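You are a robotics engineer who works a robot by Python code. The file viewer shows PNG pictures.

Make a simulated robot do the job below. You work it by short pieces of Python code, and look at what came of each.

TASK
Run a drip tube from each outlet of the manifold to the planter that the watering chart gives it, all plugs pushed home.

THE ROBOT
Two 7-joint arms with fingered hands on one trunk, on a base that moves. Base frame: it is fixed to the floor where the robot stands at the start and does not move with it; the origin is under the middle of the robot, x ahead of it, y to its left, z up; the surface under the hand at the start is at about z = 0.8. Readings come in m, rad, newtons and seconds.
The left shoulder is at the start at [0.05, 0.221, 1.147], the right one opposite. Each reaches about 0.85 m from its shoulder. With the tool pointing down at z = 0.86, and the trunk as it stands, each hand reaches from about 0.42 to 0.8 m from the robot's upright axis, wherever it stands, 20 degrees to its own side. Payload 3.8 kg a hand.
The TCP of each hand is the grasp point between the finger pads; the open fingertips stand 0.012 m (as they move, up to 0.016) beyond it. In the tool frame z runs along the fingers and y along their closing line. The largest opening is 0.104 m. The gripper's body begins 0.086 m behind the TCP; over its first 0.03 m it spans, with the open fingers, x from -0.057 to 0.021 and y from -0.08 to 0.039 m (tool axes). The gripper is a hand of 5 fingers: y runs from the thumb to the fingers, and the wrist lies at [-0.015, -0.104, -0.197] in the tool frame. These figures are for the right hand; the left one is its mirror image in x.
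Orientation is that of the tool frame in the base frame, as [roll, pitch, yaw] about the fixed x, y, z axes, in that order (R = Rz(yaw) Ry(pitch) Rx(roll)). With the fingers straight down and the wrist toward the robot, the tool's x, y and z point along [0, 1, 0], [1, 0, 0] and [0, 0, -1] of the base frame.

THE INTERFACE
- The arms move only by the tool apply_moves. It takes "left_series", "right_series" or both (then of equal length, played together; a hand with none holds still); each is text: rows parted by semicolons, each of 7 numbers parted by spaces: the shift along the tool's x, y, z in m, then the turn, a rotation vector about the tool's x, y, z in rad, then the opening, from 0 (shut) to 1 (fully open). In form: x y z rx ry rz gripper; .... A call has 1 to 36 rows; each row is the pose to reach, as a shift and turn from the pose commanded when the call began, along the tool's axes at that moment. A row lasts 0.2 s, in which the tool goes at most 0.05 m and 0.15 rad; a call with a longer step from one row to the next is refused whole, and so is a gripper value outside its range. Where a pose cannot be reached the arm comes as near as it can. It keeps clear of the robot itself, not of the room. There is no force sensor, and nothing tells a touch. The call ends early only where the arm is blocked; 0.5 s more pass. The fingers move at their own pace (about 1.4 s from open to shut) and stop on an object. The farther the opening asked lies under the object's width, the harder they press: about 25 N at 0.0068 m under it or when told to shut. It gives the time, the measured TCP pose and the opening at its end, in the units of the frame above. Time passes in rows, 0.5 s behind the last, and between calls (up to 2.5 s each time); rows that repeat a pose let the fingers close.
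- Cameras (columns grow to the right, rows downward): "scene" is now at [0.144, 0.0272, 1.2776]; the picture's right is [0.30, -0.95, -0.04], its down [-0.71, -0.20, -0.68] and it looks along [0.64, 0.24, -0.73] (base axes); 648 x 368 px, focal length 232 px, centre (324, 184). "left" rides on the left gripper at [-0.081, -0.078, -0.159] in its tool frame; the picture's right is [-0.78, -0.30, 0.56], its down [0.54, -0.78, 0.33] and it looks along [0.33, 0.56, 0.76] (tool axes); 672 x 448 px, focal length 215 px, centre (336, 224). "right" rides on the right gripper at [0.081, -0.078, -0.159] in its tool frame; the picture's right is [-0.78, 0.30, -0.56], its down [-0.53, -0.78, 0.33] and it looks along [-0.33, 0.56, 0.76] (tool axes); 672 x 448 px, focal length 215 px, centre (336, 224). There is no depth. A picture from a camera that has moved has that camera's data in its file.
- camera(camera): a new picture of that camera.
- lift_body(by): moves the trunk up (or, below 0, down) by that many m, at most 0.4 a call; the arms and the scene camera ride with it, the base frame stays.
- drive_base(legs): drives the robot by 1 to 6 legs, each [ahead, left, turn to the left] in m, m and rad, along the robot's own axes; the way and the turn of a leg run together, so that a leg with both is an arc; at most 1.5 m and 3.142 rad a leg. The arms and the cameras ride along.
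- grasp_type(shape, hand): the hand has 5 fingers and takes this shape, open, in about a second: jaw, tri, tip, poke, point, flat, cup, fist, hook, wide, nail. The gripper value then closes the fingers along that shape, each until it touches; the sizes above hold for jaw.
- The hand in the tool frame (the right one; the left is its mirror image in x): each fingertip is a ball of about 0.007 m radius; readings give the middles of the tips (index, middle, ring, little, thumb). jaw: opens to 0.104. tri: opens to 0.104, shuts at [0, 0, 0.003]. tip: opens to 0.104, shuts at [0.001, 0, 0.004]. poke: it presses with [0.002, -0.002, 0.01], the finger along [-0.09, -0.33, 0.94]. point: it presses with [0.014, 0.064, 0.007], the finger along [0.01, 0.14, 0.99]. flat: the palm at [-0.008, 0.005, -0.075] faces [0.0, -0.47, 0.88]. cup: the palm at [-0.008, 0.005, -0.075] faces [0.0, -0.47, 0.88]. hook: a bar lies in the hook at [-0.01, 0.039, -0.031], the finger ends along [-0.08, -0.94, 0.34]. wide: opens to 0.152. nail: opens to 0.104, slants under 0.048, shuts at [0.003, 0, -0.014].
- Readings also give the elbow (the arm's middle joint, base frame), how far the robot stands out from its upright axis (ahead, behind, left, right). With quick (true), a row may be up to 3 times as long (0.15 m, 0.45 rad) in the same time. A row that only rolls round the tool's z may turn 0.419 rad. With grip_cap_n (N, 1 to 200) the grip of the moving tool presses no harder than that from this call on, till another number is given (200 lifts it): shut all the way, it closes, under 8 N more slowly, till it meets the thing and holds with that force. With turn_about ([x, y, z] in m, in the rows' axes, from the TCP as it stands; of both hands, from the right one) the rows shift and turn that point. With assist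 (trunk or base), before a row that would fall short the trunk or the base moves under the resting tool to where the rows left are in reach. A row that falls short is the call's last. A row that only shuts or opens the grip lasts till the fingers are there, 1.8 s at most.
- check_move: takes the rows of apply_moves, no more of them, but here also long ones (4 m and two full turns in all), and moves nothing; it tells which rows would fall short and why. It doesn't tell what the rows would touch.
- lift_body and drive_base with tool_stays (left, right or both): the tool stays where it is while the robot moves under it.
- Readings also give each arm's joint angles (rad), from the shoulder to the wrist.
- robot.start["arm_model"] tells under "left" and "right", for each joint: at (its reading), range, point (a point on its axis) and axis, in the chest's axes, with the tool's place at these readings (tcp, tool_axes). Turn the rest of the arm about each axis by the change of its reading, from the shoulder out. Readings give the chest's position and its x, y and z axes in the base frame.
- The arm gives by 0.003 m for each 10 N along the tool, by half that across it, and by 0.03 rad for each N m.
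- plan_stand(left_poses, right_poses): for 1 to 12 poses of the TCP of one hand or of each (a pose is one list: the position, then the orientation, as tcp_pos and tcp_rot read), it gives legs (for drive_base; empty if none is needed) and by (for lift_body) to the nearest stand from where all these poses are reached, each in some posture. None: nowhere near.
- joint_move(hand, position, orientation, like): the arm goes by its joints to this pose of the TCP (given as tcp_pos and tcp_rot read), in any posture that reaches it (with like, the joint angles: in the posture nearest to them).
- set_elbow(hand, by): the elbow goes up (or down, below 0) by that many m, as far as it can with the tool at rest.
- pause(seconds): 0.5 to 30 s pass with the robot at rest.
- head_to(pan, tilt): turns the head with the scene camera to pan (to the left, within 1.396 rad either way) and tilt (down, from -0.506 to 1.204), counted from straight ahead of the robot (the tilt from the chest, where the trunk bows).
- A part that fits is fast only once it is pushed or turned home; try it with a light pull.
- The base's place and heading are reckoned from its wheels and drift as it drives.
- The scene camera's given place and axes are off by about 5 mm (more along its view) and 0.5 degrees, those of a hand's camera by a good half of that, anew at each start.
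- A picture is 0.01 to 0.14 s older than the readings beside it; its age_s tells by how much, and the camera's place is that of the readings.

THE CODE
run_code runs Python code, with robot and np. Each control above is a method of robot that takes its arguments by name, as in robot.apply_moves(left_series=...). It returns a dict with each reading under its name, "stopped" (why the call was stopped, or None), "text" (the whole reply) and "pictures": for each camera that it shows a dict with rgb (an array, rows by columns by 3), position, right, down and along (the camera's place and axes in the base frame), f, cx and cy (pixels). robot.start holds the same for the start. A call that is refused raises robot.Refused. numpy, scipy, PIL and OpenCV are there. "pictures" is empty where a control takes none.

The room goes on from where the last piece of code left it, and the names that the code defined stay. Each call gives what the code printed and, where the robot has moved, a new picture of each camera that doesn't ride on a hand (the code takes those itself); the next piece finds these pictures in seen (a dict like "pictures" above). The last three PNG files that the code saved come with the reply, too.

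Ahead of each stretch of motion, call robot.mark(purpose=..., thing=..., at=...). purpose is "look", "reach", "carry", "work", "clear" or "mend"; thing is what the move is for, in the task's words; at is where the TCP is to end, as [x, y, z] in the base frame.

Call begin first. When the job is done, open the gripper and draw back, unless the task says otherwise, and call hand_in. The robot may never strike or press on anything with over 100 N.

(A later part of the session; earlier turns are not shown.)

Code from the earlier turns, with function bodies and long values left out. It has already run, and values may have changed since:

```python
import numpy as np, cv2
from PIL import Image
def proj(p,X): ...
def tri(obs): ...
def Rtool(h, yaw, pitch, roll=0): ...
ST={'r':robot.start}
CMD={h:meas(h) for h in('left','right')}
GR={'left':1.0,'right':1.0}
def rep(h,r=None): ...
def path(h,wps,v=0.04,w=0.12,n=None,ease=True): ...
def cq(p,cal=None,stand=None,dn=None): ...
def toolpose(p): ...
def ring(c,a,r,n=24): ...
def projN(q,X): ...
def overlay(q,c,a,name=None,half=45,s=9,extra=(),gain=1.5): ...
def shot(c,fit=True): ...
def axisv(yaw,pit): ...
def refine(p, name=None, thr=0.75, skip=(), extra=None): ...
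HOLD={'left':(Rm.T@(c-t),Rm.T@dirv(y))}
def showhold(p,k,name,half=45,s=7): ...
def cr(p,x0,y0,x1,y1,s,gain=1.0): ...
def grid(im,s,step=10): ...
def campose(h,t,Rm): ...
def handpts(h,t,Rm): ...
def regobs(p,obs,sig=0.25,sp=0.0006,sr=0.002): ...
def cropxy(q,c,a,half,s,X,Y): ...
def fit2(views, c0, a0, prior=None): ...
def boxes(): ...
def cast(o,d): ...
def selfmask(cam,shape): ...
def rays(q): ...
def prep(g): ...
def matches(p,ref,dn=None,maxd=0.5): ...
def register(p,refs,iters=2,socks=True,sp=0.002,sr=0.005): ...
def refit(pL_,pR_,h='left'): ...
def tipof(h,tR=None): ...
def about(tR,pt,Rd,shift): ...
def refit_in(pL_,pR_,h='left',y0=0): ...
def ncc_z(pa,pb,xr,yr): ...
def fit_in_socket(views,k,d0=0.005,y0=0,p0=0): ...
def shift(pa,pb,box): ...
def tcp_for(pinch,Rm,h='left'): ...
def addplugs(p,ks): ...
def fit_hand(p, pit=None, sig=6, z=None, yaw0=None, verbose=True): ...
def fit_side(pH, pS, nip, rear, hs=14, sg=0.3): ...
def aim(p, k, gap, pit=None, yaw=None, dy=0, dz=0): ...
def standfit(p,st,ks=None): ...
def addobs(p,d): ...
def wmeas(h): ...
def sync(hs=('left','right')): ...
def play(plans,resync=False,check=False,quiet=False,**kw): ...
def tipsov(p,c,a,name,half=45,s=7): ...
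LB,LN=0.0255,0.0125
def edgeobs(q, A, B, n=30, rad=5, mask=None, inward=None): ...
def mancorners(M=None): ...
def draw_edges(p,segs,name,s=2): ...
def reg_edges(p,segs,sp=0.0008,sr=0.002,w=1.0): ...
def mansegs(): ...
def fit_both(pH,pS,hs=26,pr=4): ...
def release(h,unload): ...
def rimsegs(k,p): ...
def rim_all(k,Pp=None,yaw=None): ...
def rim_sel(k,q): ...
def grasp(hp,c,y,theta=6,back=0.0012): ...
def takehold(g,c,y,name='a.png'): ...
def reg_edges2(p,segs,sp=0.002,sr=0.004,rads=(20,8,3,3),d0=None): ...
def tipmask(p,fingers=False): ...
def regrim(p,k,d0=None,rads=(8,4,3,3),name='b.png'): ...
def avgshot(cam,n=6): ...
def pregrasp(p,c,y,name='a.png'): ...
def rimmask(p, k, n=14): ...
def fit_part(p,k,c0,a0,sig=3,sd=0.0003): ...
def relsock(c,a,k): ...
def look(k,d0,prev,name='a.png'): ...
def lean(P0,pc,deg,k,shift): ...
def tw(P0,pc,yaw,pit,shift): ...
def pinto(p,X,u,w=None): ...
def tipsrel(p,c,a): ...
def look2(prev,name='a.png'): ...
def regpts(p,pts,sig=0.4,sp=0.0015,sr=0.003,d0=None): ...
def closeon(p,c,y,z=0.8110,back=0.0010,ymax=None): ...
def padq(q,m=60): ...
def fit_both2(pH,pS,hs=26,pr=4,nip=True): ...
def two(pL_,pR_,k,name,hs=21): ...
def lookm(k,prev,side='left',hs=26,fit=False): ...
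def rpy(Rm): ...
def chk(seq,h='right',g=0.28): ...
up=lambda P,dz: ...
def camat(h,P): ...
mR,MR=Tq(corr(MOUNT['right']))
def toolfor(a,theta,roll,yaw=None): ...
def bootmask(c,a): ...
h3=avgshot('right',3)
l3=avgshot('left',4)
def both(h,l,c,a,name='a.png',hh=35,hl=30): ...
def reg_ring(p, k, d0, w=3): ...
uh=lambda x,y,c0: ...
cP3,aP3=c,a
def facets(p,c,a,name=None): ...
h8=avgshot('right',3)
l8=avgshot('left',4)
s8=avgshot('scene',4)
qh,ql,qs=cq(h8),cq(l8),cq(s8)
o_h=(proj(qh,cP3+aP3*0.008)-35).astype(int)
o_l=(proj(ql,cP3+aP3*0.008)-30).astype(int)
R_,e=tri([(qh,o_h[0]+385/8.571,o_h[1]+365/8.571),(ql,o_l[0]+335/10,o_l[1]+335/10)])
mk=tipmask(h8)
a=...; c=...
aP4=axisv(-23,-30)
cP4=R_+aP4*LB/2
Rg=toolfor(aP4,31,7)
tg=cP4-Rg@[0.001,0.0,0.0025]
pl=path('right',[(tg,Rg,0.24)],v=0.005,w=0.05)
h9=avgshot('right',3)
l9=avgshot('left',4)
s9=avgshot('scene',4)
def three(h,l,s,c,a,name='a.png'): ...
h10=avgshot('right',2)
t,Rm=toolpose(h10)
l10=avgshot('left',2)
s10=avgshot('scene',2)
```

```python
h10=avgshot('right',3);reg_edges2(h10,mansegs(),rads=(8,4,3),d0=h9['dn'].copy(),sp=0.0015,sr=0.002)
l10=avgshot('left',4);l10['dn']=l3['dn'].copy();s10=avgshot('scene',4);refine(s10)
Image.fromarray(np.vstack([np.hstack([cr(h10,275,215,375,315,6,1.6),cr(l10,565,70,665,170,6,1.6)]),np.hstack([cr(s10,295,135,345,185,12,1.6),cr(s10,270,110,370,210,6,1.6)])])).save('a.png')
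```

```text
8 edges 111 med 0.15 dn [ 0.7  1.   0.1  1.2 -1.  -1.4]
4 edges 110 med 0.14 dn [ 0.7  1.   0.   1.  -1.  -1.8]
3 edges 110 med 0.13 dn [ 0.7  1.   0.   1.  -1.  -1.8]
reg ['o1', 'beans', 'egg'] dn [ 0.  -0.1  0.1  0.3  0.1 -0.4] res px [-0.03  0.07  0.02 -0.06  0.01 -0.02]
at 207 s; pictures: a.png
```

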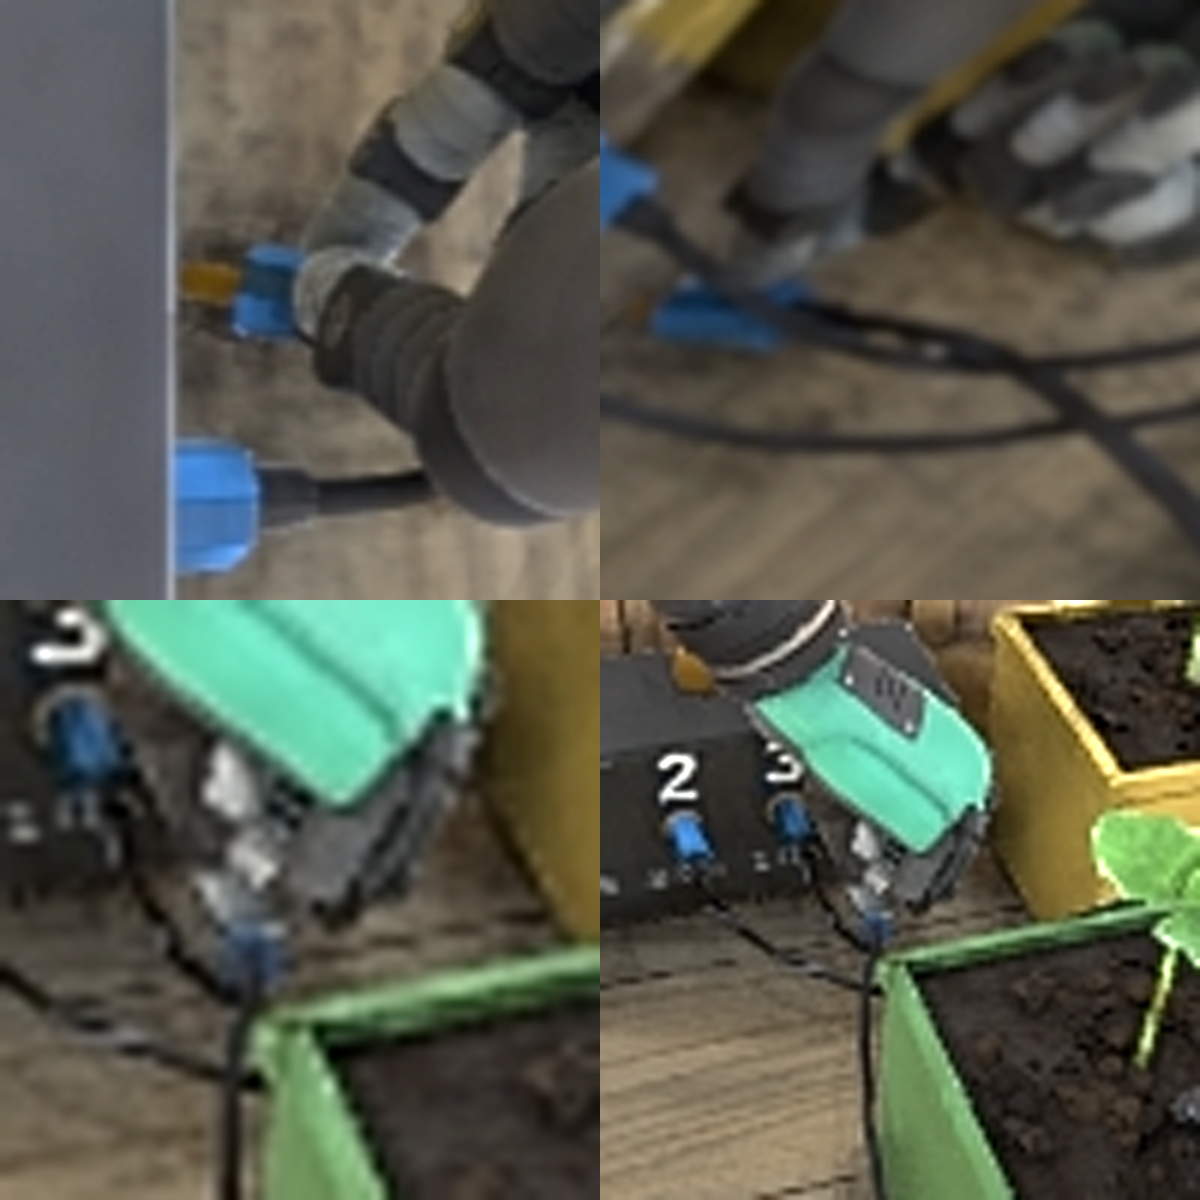

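```python
CMD['right']=toolpose(h10);t,Rm=CMD['right']
Rh=Rtool('right',-20,1,8)
robot.mark(purpose="mend",thing="hanging plug of the front tube",at=[0.722,0.243,0.838])
play({'right':path('right',[(t+[-0.002,0,0.028],Rm,0.0),(np.array([0.714,0.262,0.902]),Rh,0.3)],v=0.014,w=0.1)},check=True,quiet=True)
r=robot.grasp_type(shape='tri',hand='right');ST['r']=r;GR['right']=1.0;rep('right')
h11=avgshot('right',2);h11=avgshot('right',3);reg_edges2(h11,mansegs(),rads=(10,6,3),d0=h9['dn'].copy(),sp=0.0015,sr=0.002);draw_edges(h11,mansegs(),'b.png')
l11=avgshot('left',4);l11['dn']=l3['dn'].copy();s11=avgshot('scene',4);refine(s11)
qh,ql,qs=cq(h11),cq(l11),cq(s11);c,a=cP4,aP4
Image.fromarray(np.vstack([overlay(qh,c,a,half=30,s=10),overlay(ql,c,a,half=30,s=10),overlay(qs,c,a,half=12,s=25)])).save('a.png')
```

```text
right 7 rows; err mm [-0.2 -0.5 -0.2] deg [ 0.2  -0.12 -0.27]
right t 210.1 stopped None pos [0.717  0.2668 0.9014] gap 0.1002 elbow [0.4521, 0.1675, 1.1662] q [1.845, 0.29, -1.925, 0.998, -1.566, 1.798, -0.546]
   tips [[0.0085, 0.0579, 0.0032], [-0.0087, 0.0539, 0.0054], [-0.0249, -0.0074, -0.0552], [-0.0365, -0.0082, -0.0623], [0.0001, -0.059, 0.0023]] chest [0.1258, 0.4416, 1.1479] base [0.1126, 0.4406, 0.006]
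10 edges 160 med 0.21 dn [ 1.2  1.2  0.4  1.  -0.3 -1.5]
6 edges 158 med 0.21 dn [ 1.2  1.2  0.4  1.1 -0.3 -1.4]
3 edges 158 med 0.20 dn [ 1.1  1.3  0.5  1.2 -0.2 -1.3]
reg ['o1', 'beans', 'egg'] dn [ 0.  -0.1  0.   0.3  0.1 -0.6] res px [-0.02  0.08  0.03 -0.09 -0.   -0.01]
at 210 s; pictures: scene, b.png, a.png
```

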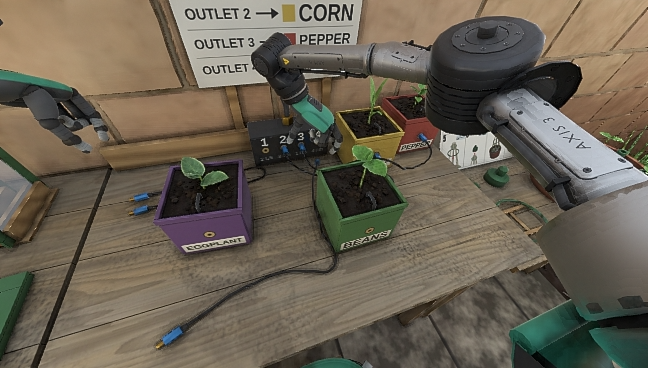

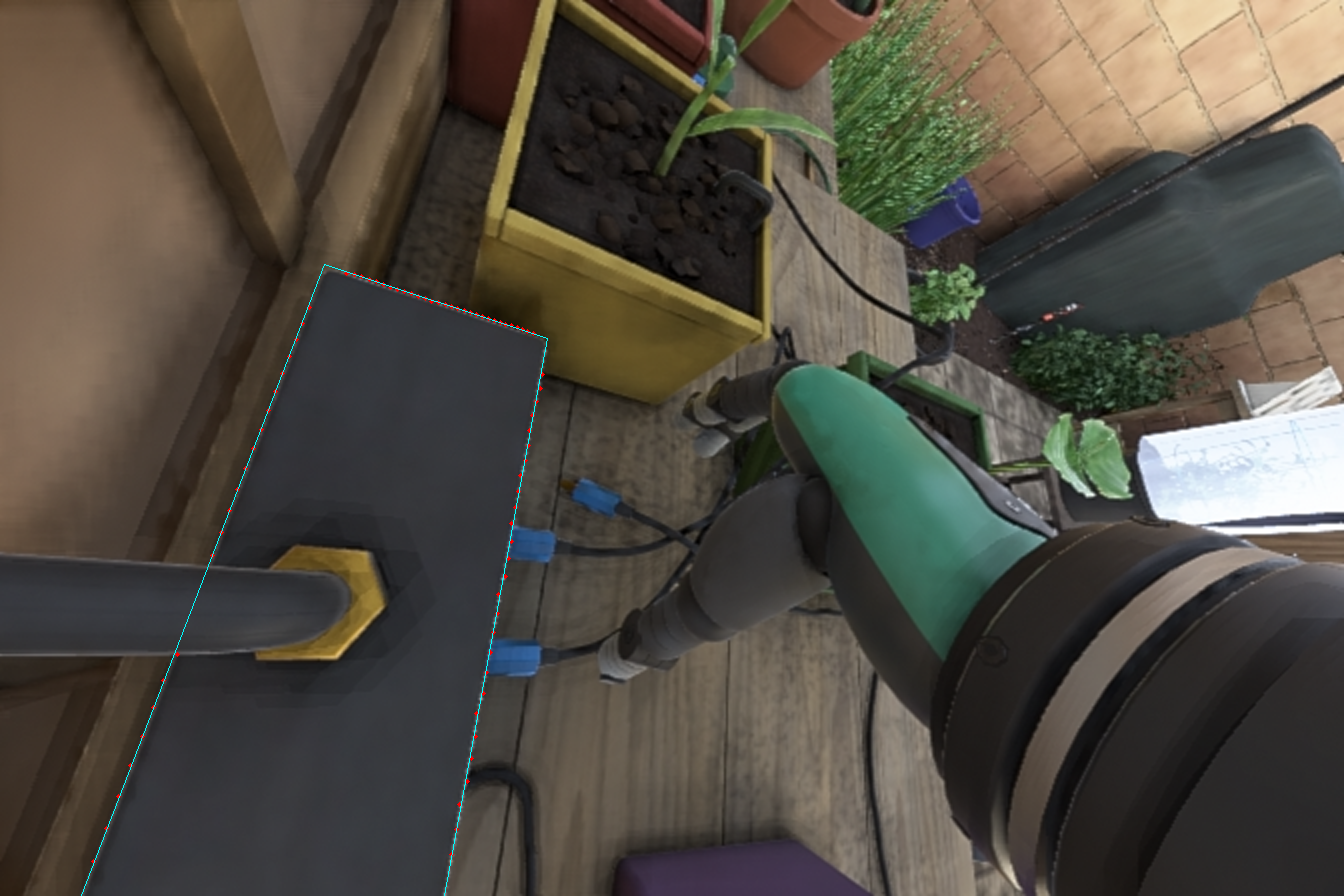

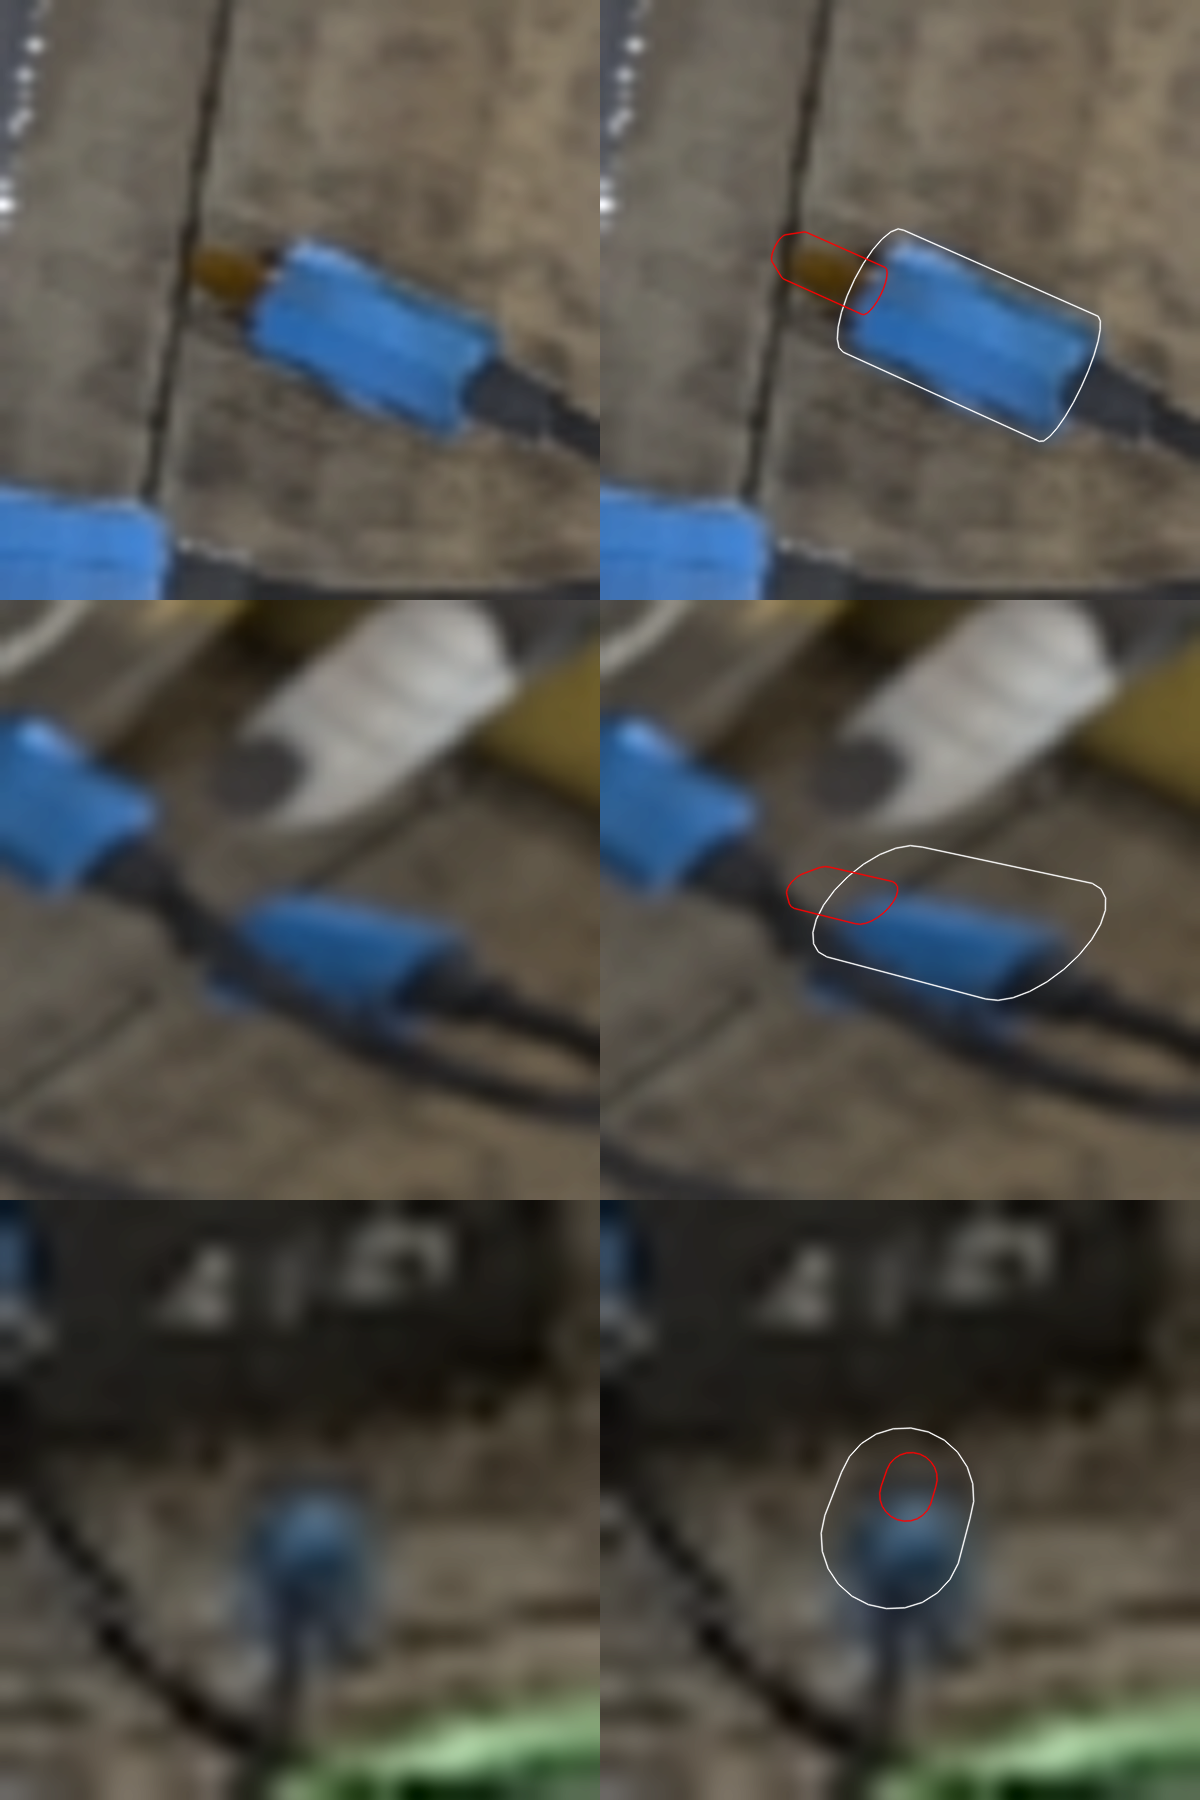

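```python
c,a=cP4+[-0.002,0,-0.006],aP4
pm=[]
for it in range(3):
    bm=bootmask(c,a)
    c,a,cost=fit2([(qh,'right',bm,24,True),(padq(ql),'left',bm,22,False),(qs,'scene',bm,7,False)],c,a)
    print(c.round(4),'yaw',np.degrees(np.arctan2(a[1],a[0])),'pitch',np.degrees(np.arcsin(a[2])),cost)
cP5,aP5=c,a
Image.fromarray(np.vstack([overlay(qh,c,a,half=30,s=10),overlay(ql,c,a,half=30,s=10),overlay(qs,c,a,half=12,s=25)])).save('a.png')
Image.fromarray(facets(h11,c,a)).save('c.png')
Image.fromarray(np.vstack([cr(l11,540,60,672,200,7,1.7)[:, :924],cv2.resize(cr(s11,275,135,365,225,10,1.6),(924,924))])).save('b.png')
```

```text
[0.7232 0.2441 0.83  ] yaw -23.87706746027399 pitch -29.329737465687444 81.43367316519412
[0.7231 0.2441 0.83  ] yaw -23.844450602348218 pitch -29.249737742030998 77.52618274898113
[0.7231 0.2441 0.83  ] yaw -23.868267028979073 pitch -29.332931355904407 77.7711867350551
view dir deg left of up 17.6 w is right
at 210 s; pictures: a.png, c.png, b.png
```

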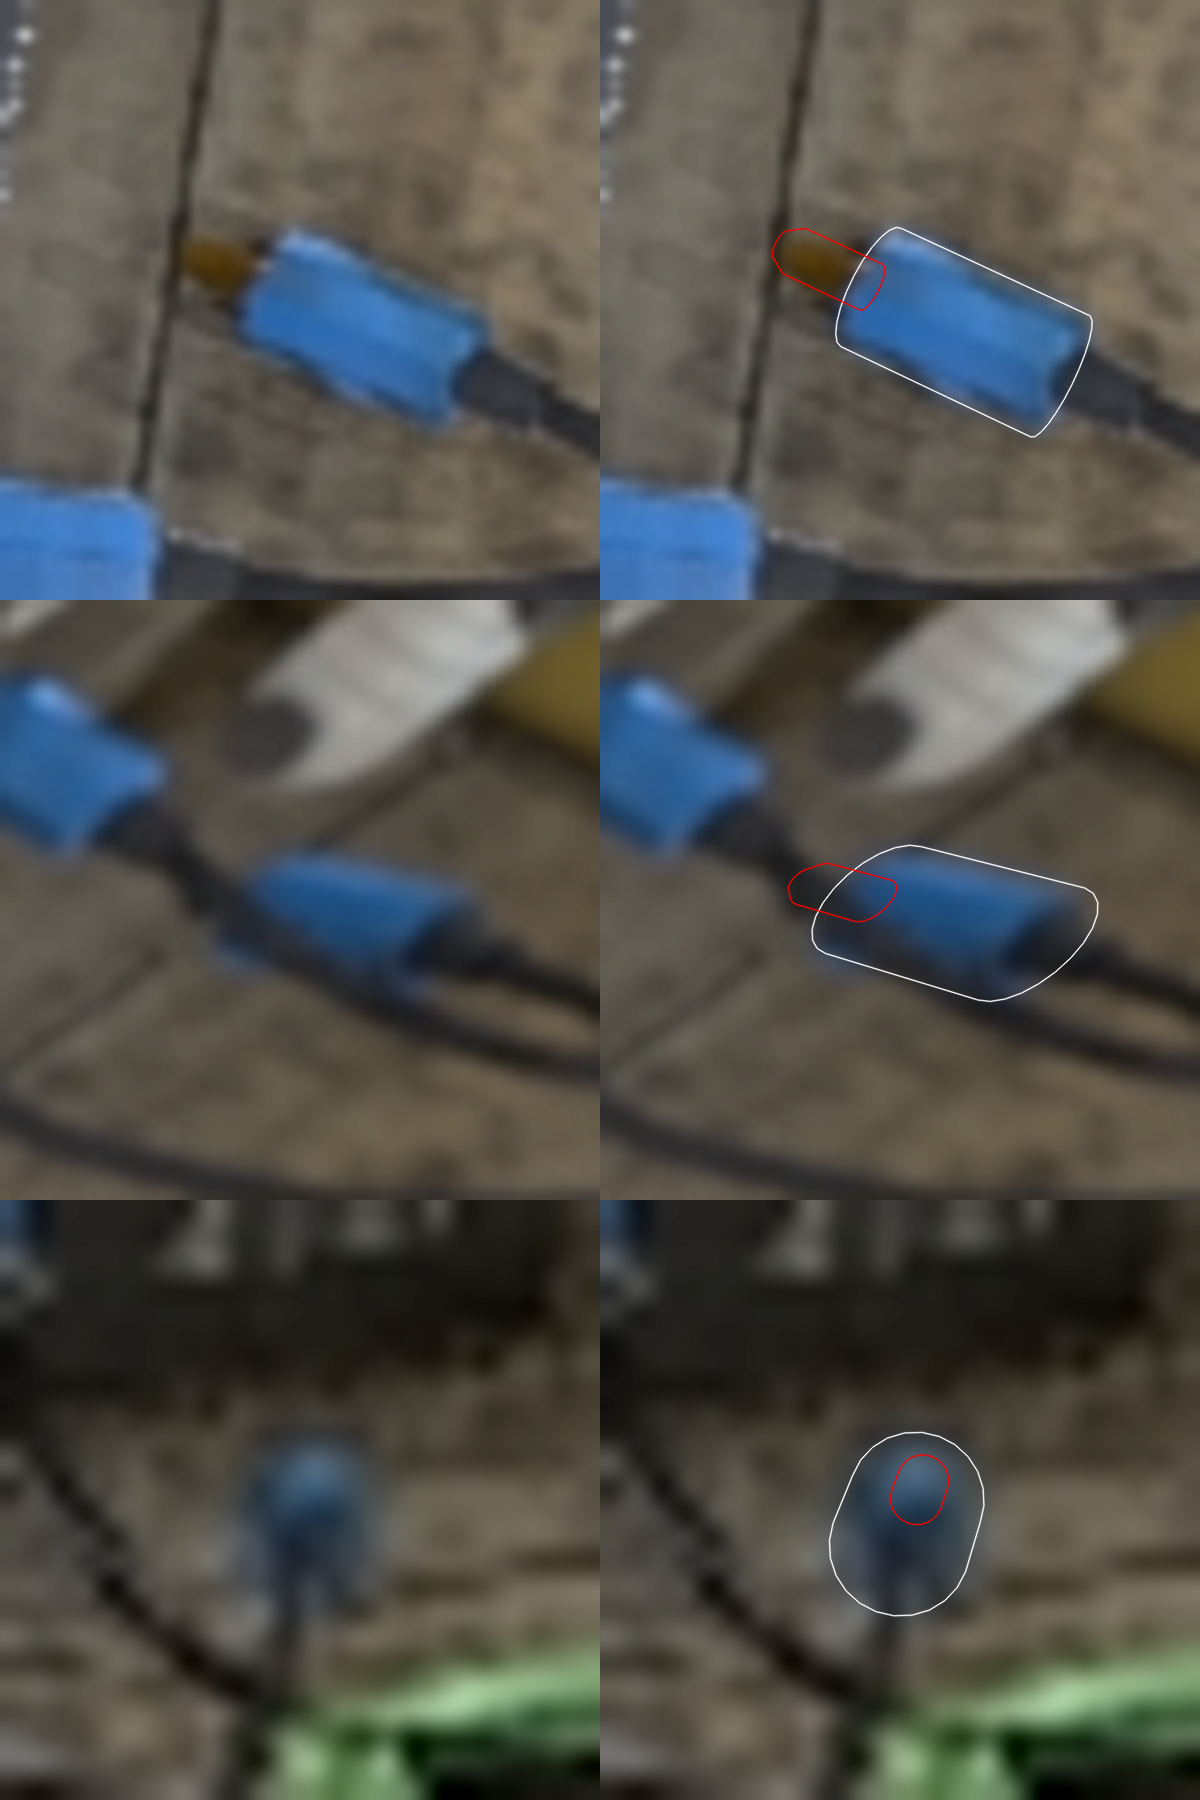

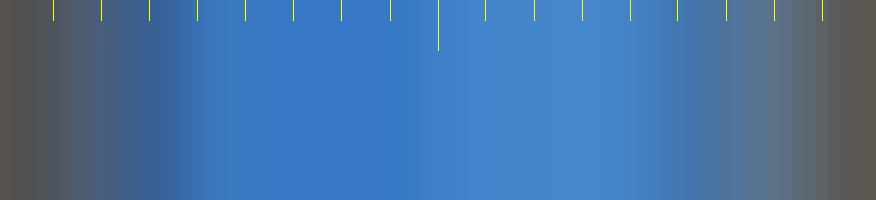

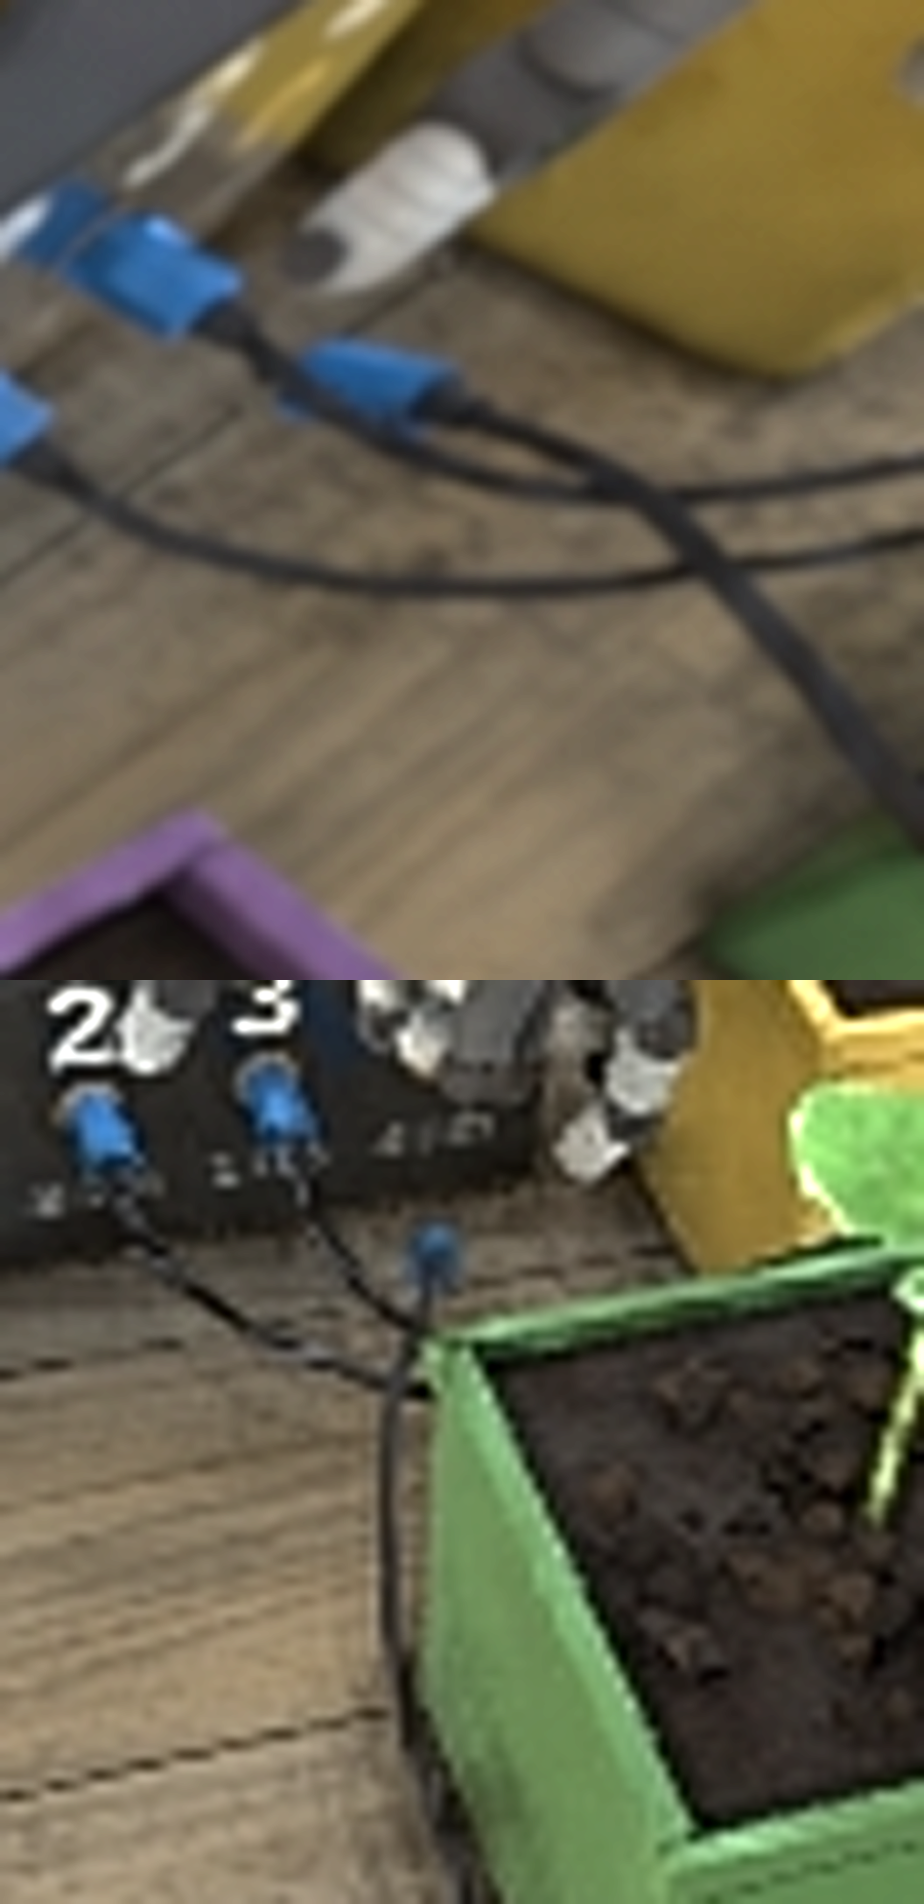

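```python
Rg=toolfor(aP5,28,6,yaw=-23);tg=cP5-Rg@[0.0015,0.0,0.002];print('cam',tg+Rg@mR,'knuckle',tg+Rg@[0.02,0.048,-0.06])
CMD['right']=toolpose(h11);t,Rm=CMD['right']
pl=[(t,Rm,0.25)]+[(a_,b_,0.25) for a_,b_,c_ in path('right',[(tg-Rg[:,2]*0.033,Rg,0.25),(tg,Rg,0.25)],v=0.014,w=0.1)]
play({'right':pl},check=True)
h12=avgshot('right',2);h12=avgshot('right',3);reg_edges2(h12,mansegs(),rads=(8,4,3),d0=h9['dn'].copy(),sp=0.0015,sr=0.002)
l12=avgshot('left',4);l12['dn']=l3['dn'].copy();s12=avgshot('scene',4);refine(s12)
three(h12,l12,s12,cP5,aP5)
```

```text
cam [0.82666797 0.26698514 0.99512251] knuckle [0.7178339  0.18733376 0.8868762 ]
right 9 rows; err mm [-1.7 -3.   0.3] deg [-0.07 -0.06 -0.22]
right t 213.5 stopped None pos [0.7231 0.2468 0.8323] gap 0.0259 elbow [0.4577, 0.1998, 1.1185] q [1.682, 0.168, -1.962, 0.695, -1.578, 1.765, -0.609]
   tips [[0.0084, 0.0193, 0.0036], [-0.009, 0.0196, 0.0045], [-0.0245, -0.0072, -0.0547], [-0.0366, -0.0084, -0.0604], [0.0004, -0.0204, 0.0028]] chest [0.1255, 0.4416, 1.148] base [0.1126, 0.4406, 0.006]
8 edges 108 med 0.14 dn [ 1.   0.1  0.6  0.5 -1.4 -1.7]
4 edges 106 med 0.13 dn [ 1.   0.1  0.6  0.3 -1.7 -2.1]
3 edges 106 med 0.13 dn [ 1.   0.1  0.6  0.3 -1.7 -2.1]
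reg ['o1', 'beans', 'egg'] dn [ 0.  -0.1  0.   0.3 -0.  -0.8] res px [-0.08  0.09  0.05 -0.08  0.02 -0.03]
in tool [ 0.0021 -0.0022  0.0029] [0.882 0.012 0.472]
at 214 s; pictures: scene, a.png
```

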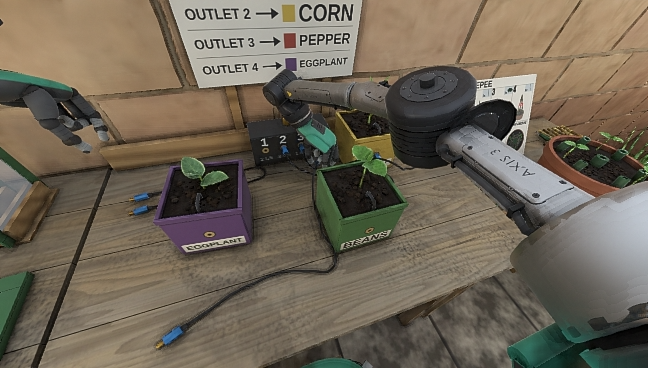

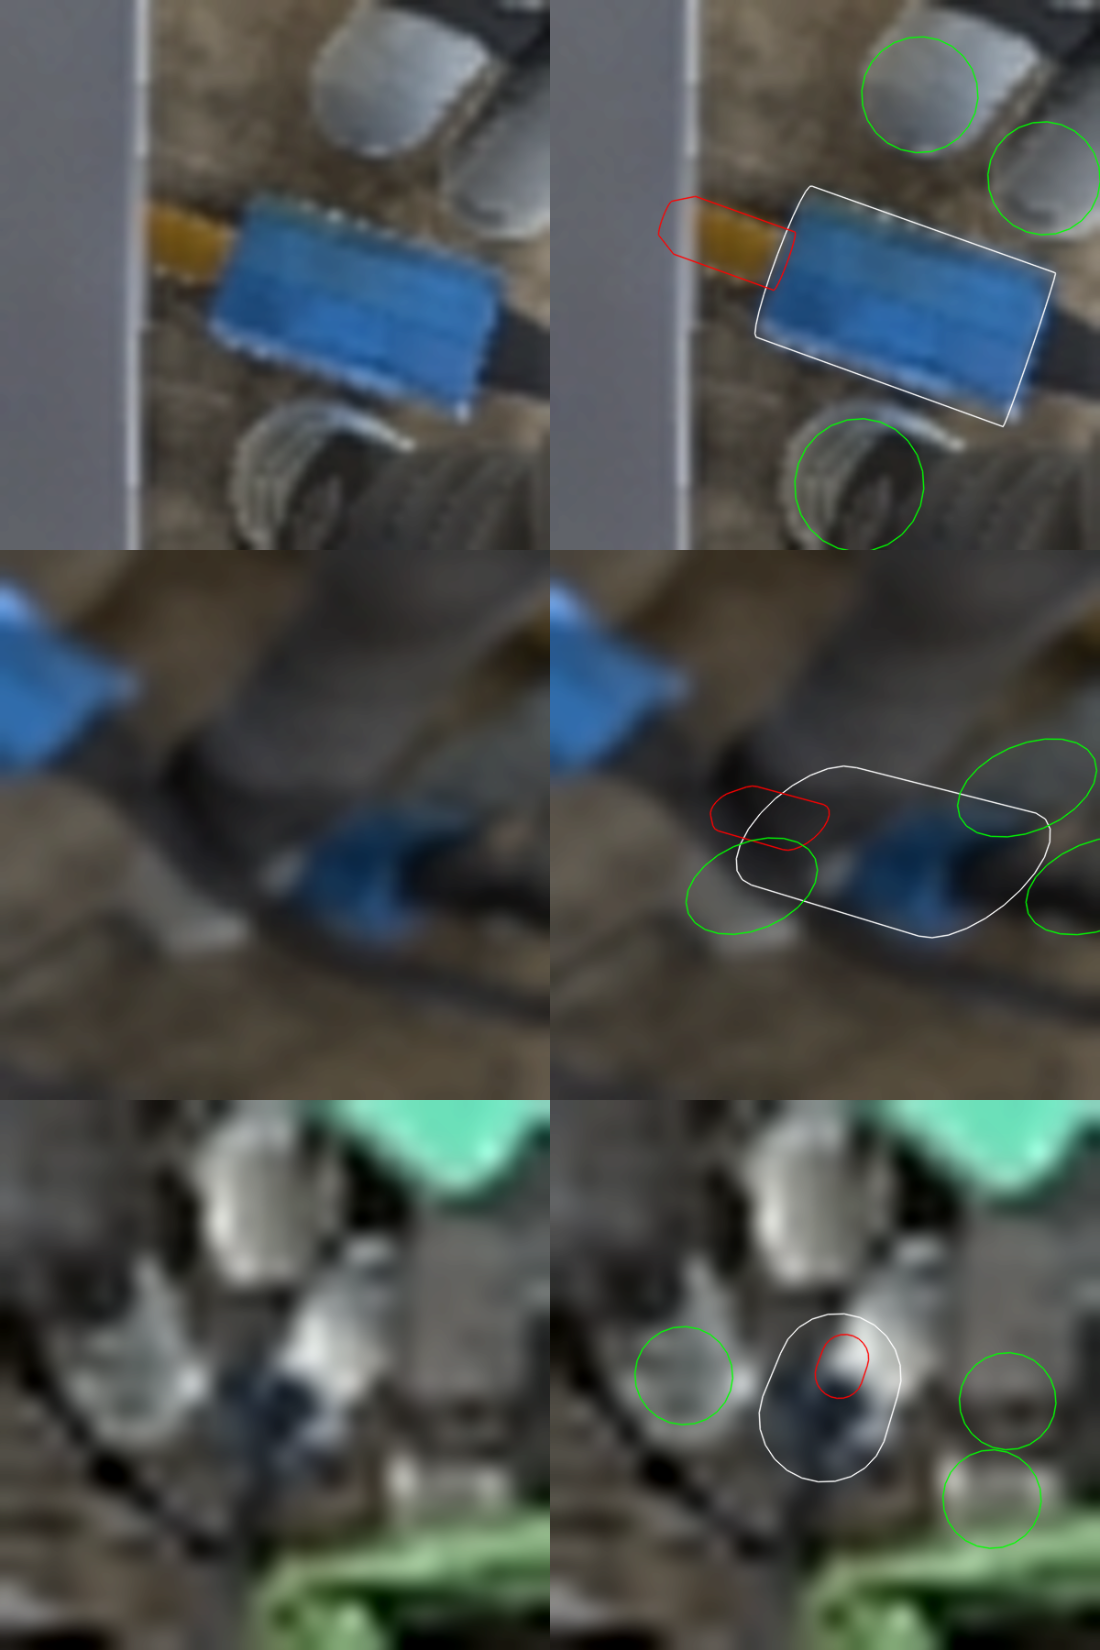

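```python
CMD['right']=toolpose(h12);t,Rm=CMD['right']
t2=t+Rm@[0.0003,0,0.0017]
play({'right':[(t2,Rm,0.2),(t2,Rm,0.0)]},grip_cap_n=6)
h13=avgshot('right',2);reg_edges2(h13,mansegs(),rads=(4,3),d0=h12['dn'].copy(),sp=0.0015,sr=0.002)
l13=avgshot('left',2);l13['dn']=l3['dn'].copy();s13=avgshot('scene',2);s13['dn']=s12['dn'].copy()
three(h13,l13,s13,cP5,aP5)
```

```text
right 2 rows; err mm [ 0.8 -1.3 -0.9] deg [ 0.01  0.2  -0.04]
right t 215.0 stopped None pos [0.7244 0.2467 0.8302] gap 0.0091 elbow [0.4569, 0.2041, 1.1212] q [1.676, 0.159, -1.963, 0.679, -1.58, 1.761, -0.616]
   tips [[0.008, 0.0124, 0.004], [-0.0085, 0.0109, 0.0034], [-0.0249, -0.0066, -0.0572], [-0.036, -0.0081, -0.0628], [-0.0001, -0.0117, 0.003]] chest [0.1258, 0.4416, 1.1479] base [0.1126, 0.4406, 0.006]
4 edges 91 med 0.14 dn [ 1.7  0.1  0.6 -0.4 -0.9 -0.8]
3 edges 81 med 0.14 dn [ 1.7 -0.   1.  -0.4 -0.9 -0.8]
in tool [ 0.0014 -0.0015  0.0006] [0.882 0.01  0.471]
at 215 s; pictures: scene, a.png
```

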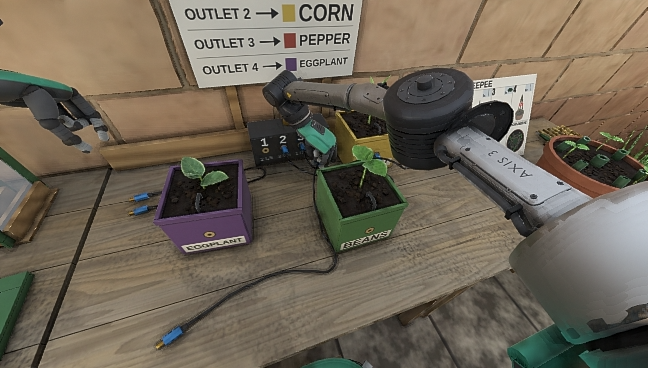

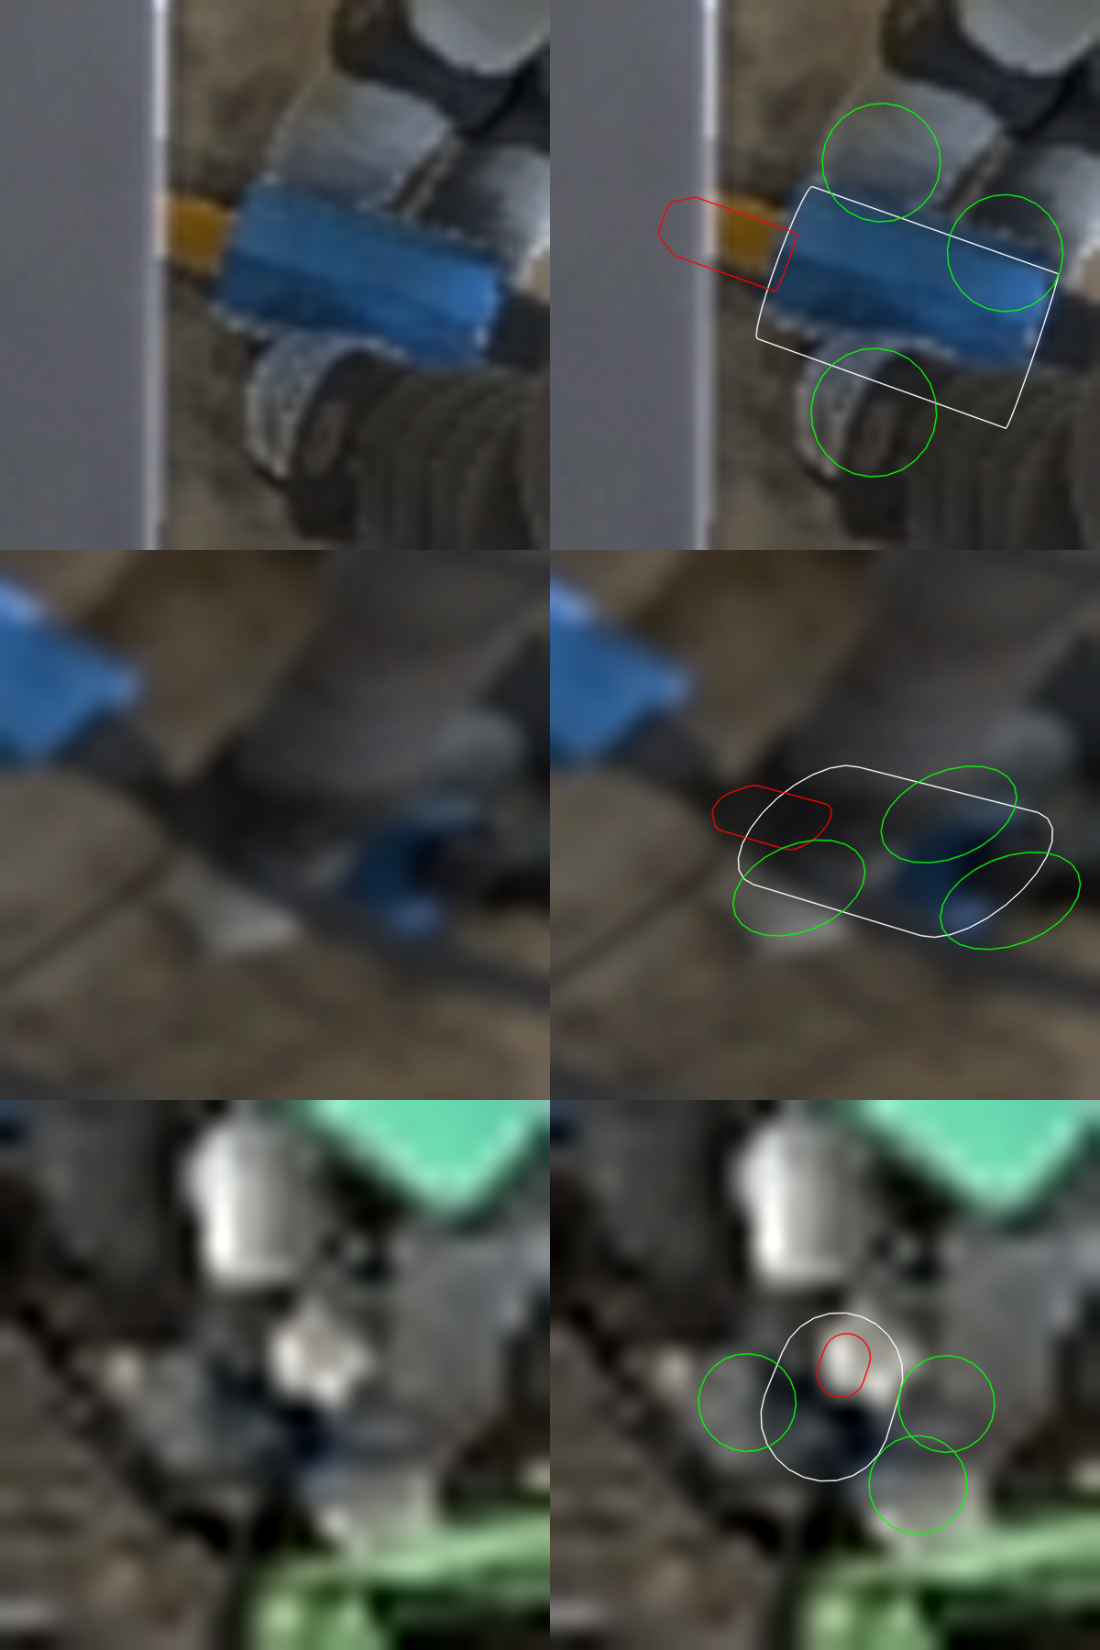

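```python
CMD['right']=toolpose(h13);t,Rm=CMD['right']
Rg=Rtool('right',-23,-1,5);tg=np.array([0.7195,0.2385,0.8108]);print(tg+Rg@mR,tg+Rg@[0.02,0.045,-0.06])
robot.mark(purpose="mend",thing="plug of the front tube, levelled on the table",at=list(tg))
play({'right':path('right',[(tg,Rg,0)],v=0.007,w=0.1)},check=True)
h14=avgshot('right',2);reg_edges2(h14,mansegs(),rads=(8,4,3),d0=h13['dn'].copy(),sp=0.0015,sr=0.002)
l14=avgshot('left',2);l14['dn']=l3['dn'].copy();s14=avgshot('scene',2);s14['dn']=s12['dn'].copy()
t,Rm=toolpose(h14);print(t)
three(h14,l14,s14,t+Rm@[0.001,0,0.002],axisv(-23,-8))
```

```text
[0.82217161 0.267284   0.97431045] [0.71932413 0.18422742 0.86629285]
right 5 rows; err mm [-1.3 -0.1  2.3] deg [0.12 0.24 0.38]
right t 216.5 stopped None pos [0.7212 0.2436 0.8131] gap 0.0082 elbow [0.4591, 0.197, 1.1159] q [1.66, 0.183, -1.979, 0.731, -1.606, 1.716, -0.632]
   tips [[0.0078, 0.0122, 0.0039], [-0.0083, 0.0102, 0.0036], [-0.025, -0.0037, -0.0656], [-0.0369, -0.0055, -0.0712], [-0.0001, -0.0117, 0.003]] chest [0.1255, 0.4416, 1.1487] base [0.1126, 0.4406, 0.006]
8 edges 93 med 0.14 dn [ 1.1  0.1  1.5 -0.6 -1.8  0.2]
4 edges 94 med 0.14 dn [ 1.3  0.1  1.7 -0.5 -4.5  0.1]
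3 edges 94 med 0.14 dn [ 1.3  0.1  1.7 -0.5 -4.4  0.1]
[0.71873864 0.23956704 0.81312647]
in tool [ 0.001 -0.     0.002] [0.992 0.021 0.123]
at 217 s; pictures: scene, a.png
```

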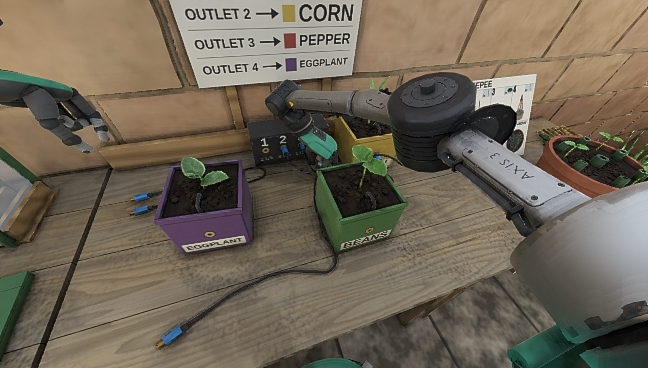

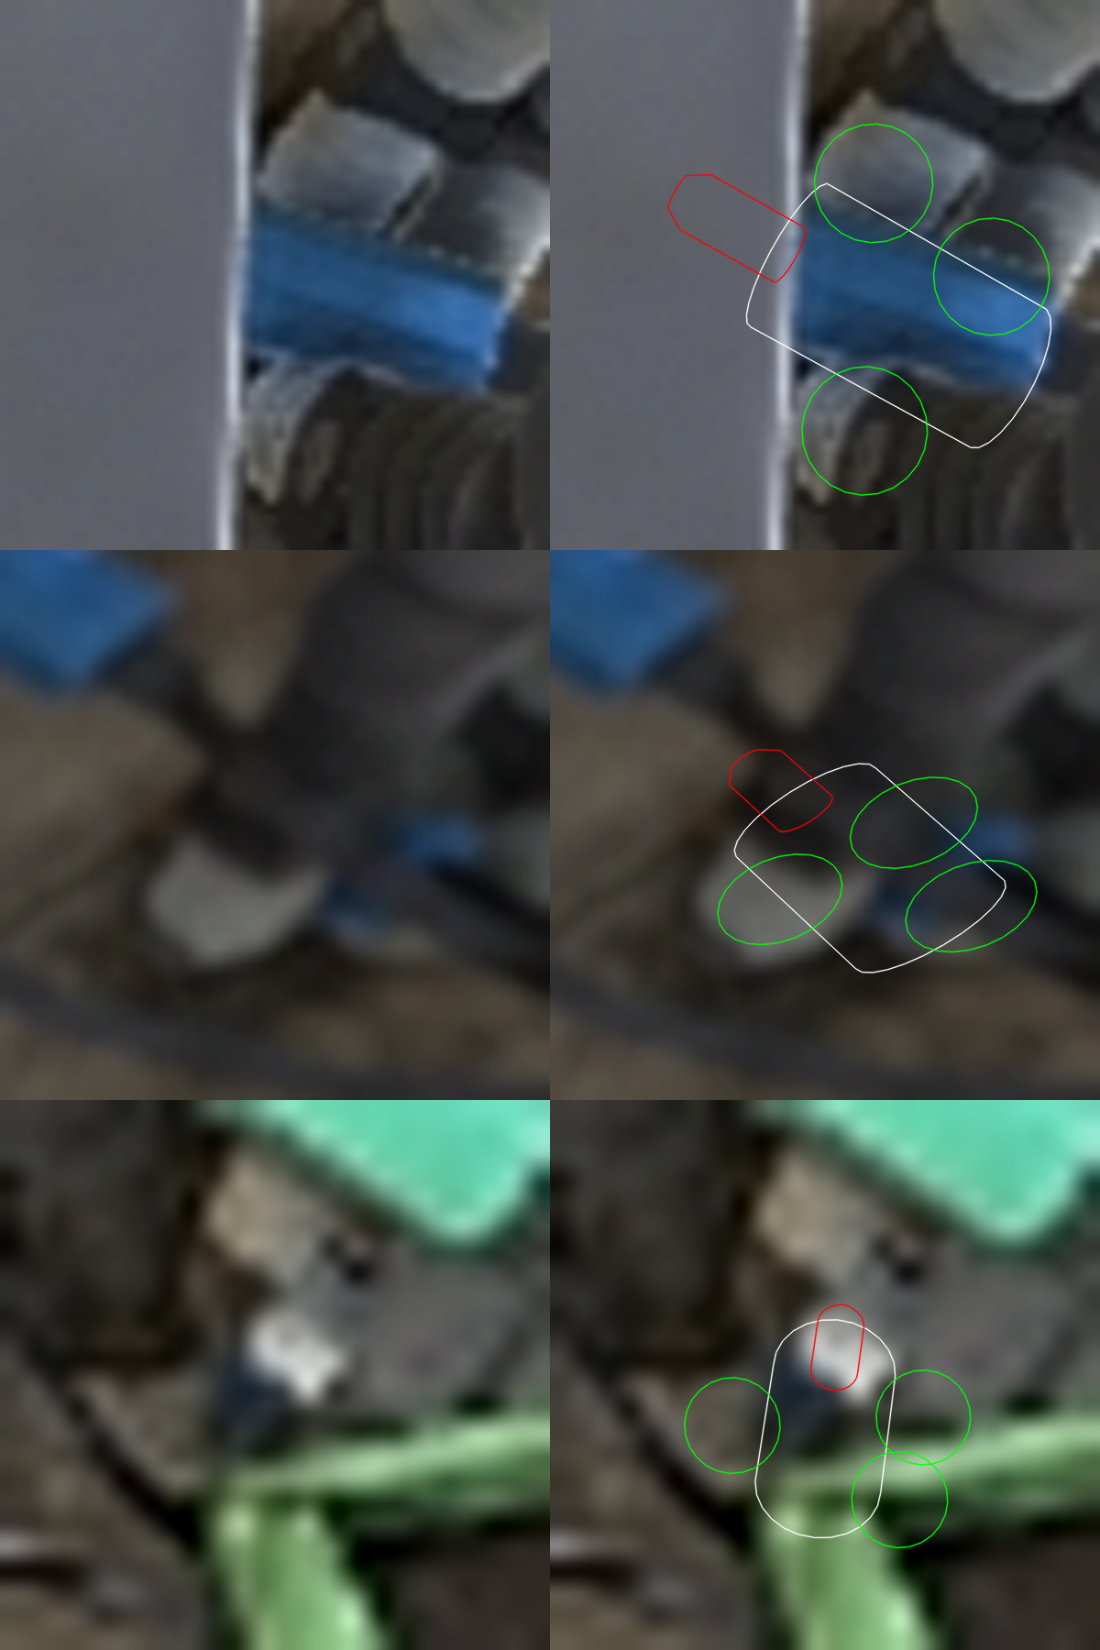

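```python
t,Rm=CMD['right'];t2=t+[0,0,-0.003]
play({'right':[(t2,Rm,0),(t2,Rm,0)]},grip_cap_n=4)
h15=avgshot('right',2);reg_edges2(h15,mansegs(),rads=(4,3),d0=h14['dn'].copy(),sp=0.0015,sr=0.002)
l15=avgshot('left',2);l15['dn']=l3['dn'].copy();s15=avgshot('scene',2);s15['dn']=s12['dn'].copy()
t,Rm=toolpose(h15);print(t)
three(h15,l15,s15,t+Rm@[0.001,0,0.002],axisv(-23,-8))
Image.fromarray(np.hstack([cr(a_,305,235,360,285,8,1.7) for a_ in (h13,h14,h15)])).save('c.png')
```

```text
right 2 rows; err mm [-2.3 -0.9  4.1] deg [-0.16  0.17  0.38]
right t 220.5 stopped None pos [0.7202 0.2428 0.8119] gap 0.01 elbow [0.4593, 0.2004, 1.1132] q [1.655, 0.176, -1.981, 0.714, -1.607, 1.716, -0.639]
   tips [[0.008, 0.011, 0.0037], [-0.0087, 0.0084, 0.0033], [-0.0252, -0.0047, -0.0643], [-0.037, -0.0056, -0.0698], [0.0002, -0.0137, 0.0031]] chest [0.1241, 0.4416, 1.1475] base [0.1126, 0.4406, 0.006]
4 edges 86 med 0.15 dn [ 1.8  0.8  0.8  0.1 -0.7  0.2]
3 edges 93 med 0.16 dn [ 2.1  0.8  0.8 -0.1 -2.3 -0.8]
[0.71875154 0.2388967  0.81270996]
in tool [ 0.001 -0.     0.002] [0.992 0.018 0.123]
at 221 s; pictures: scene, a.png, c.png
```

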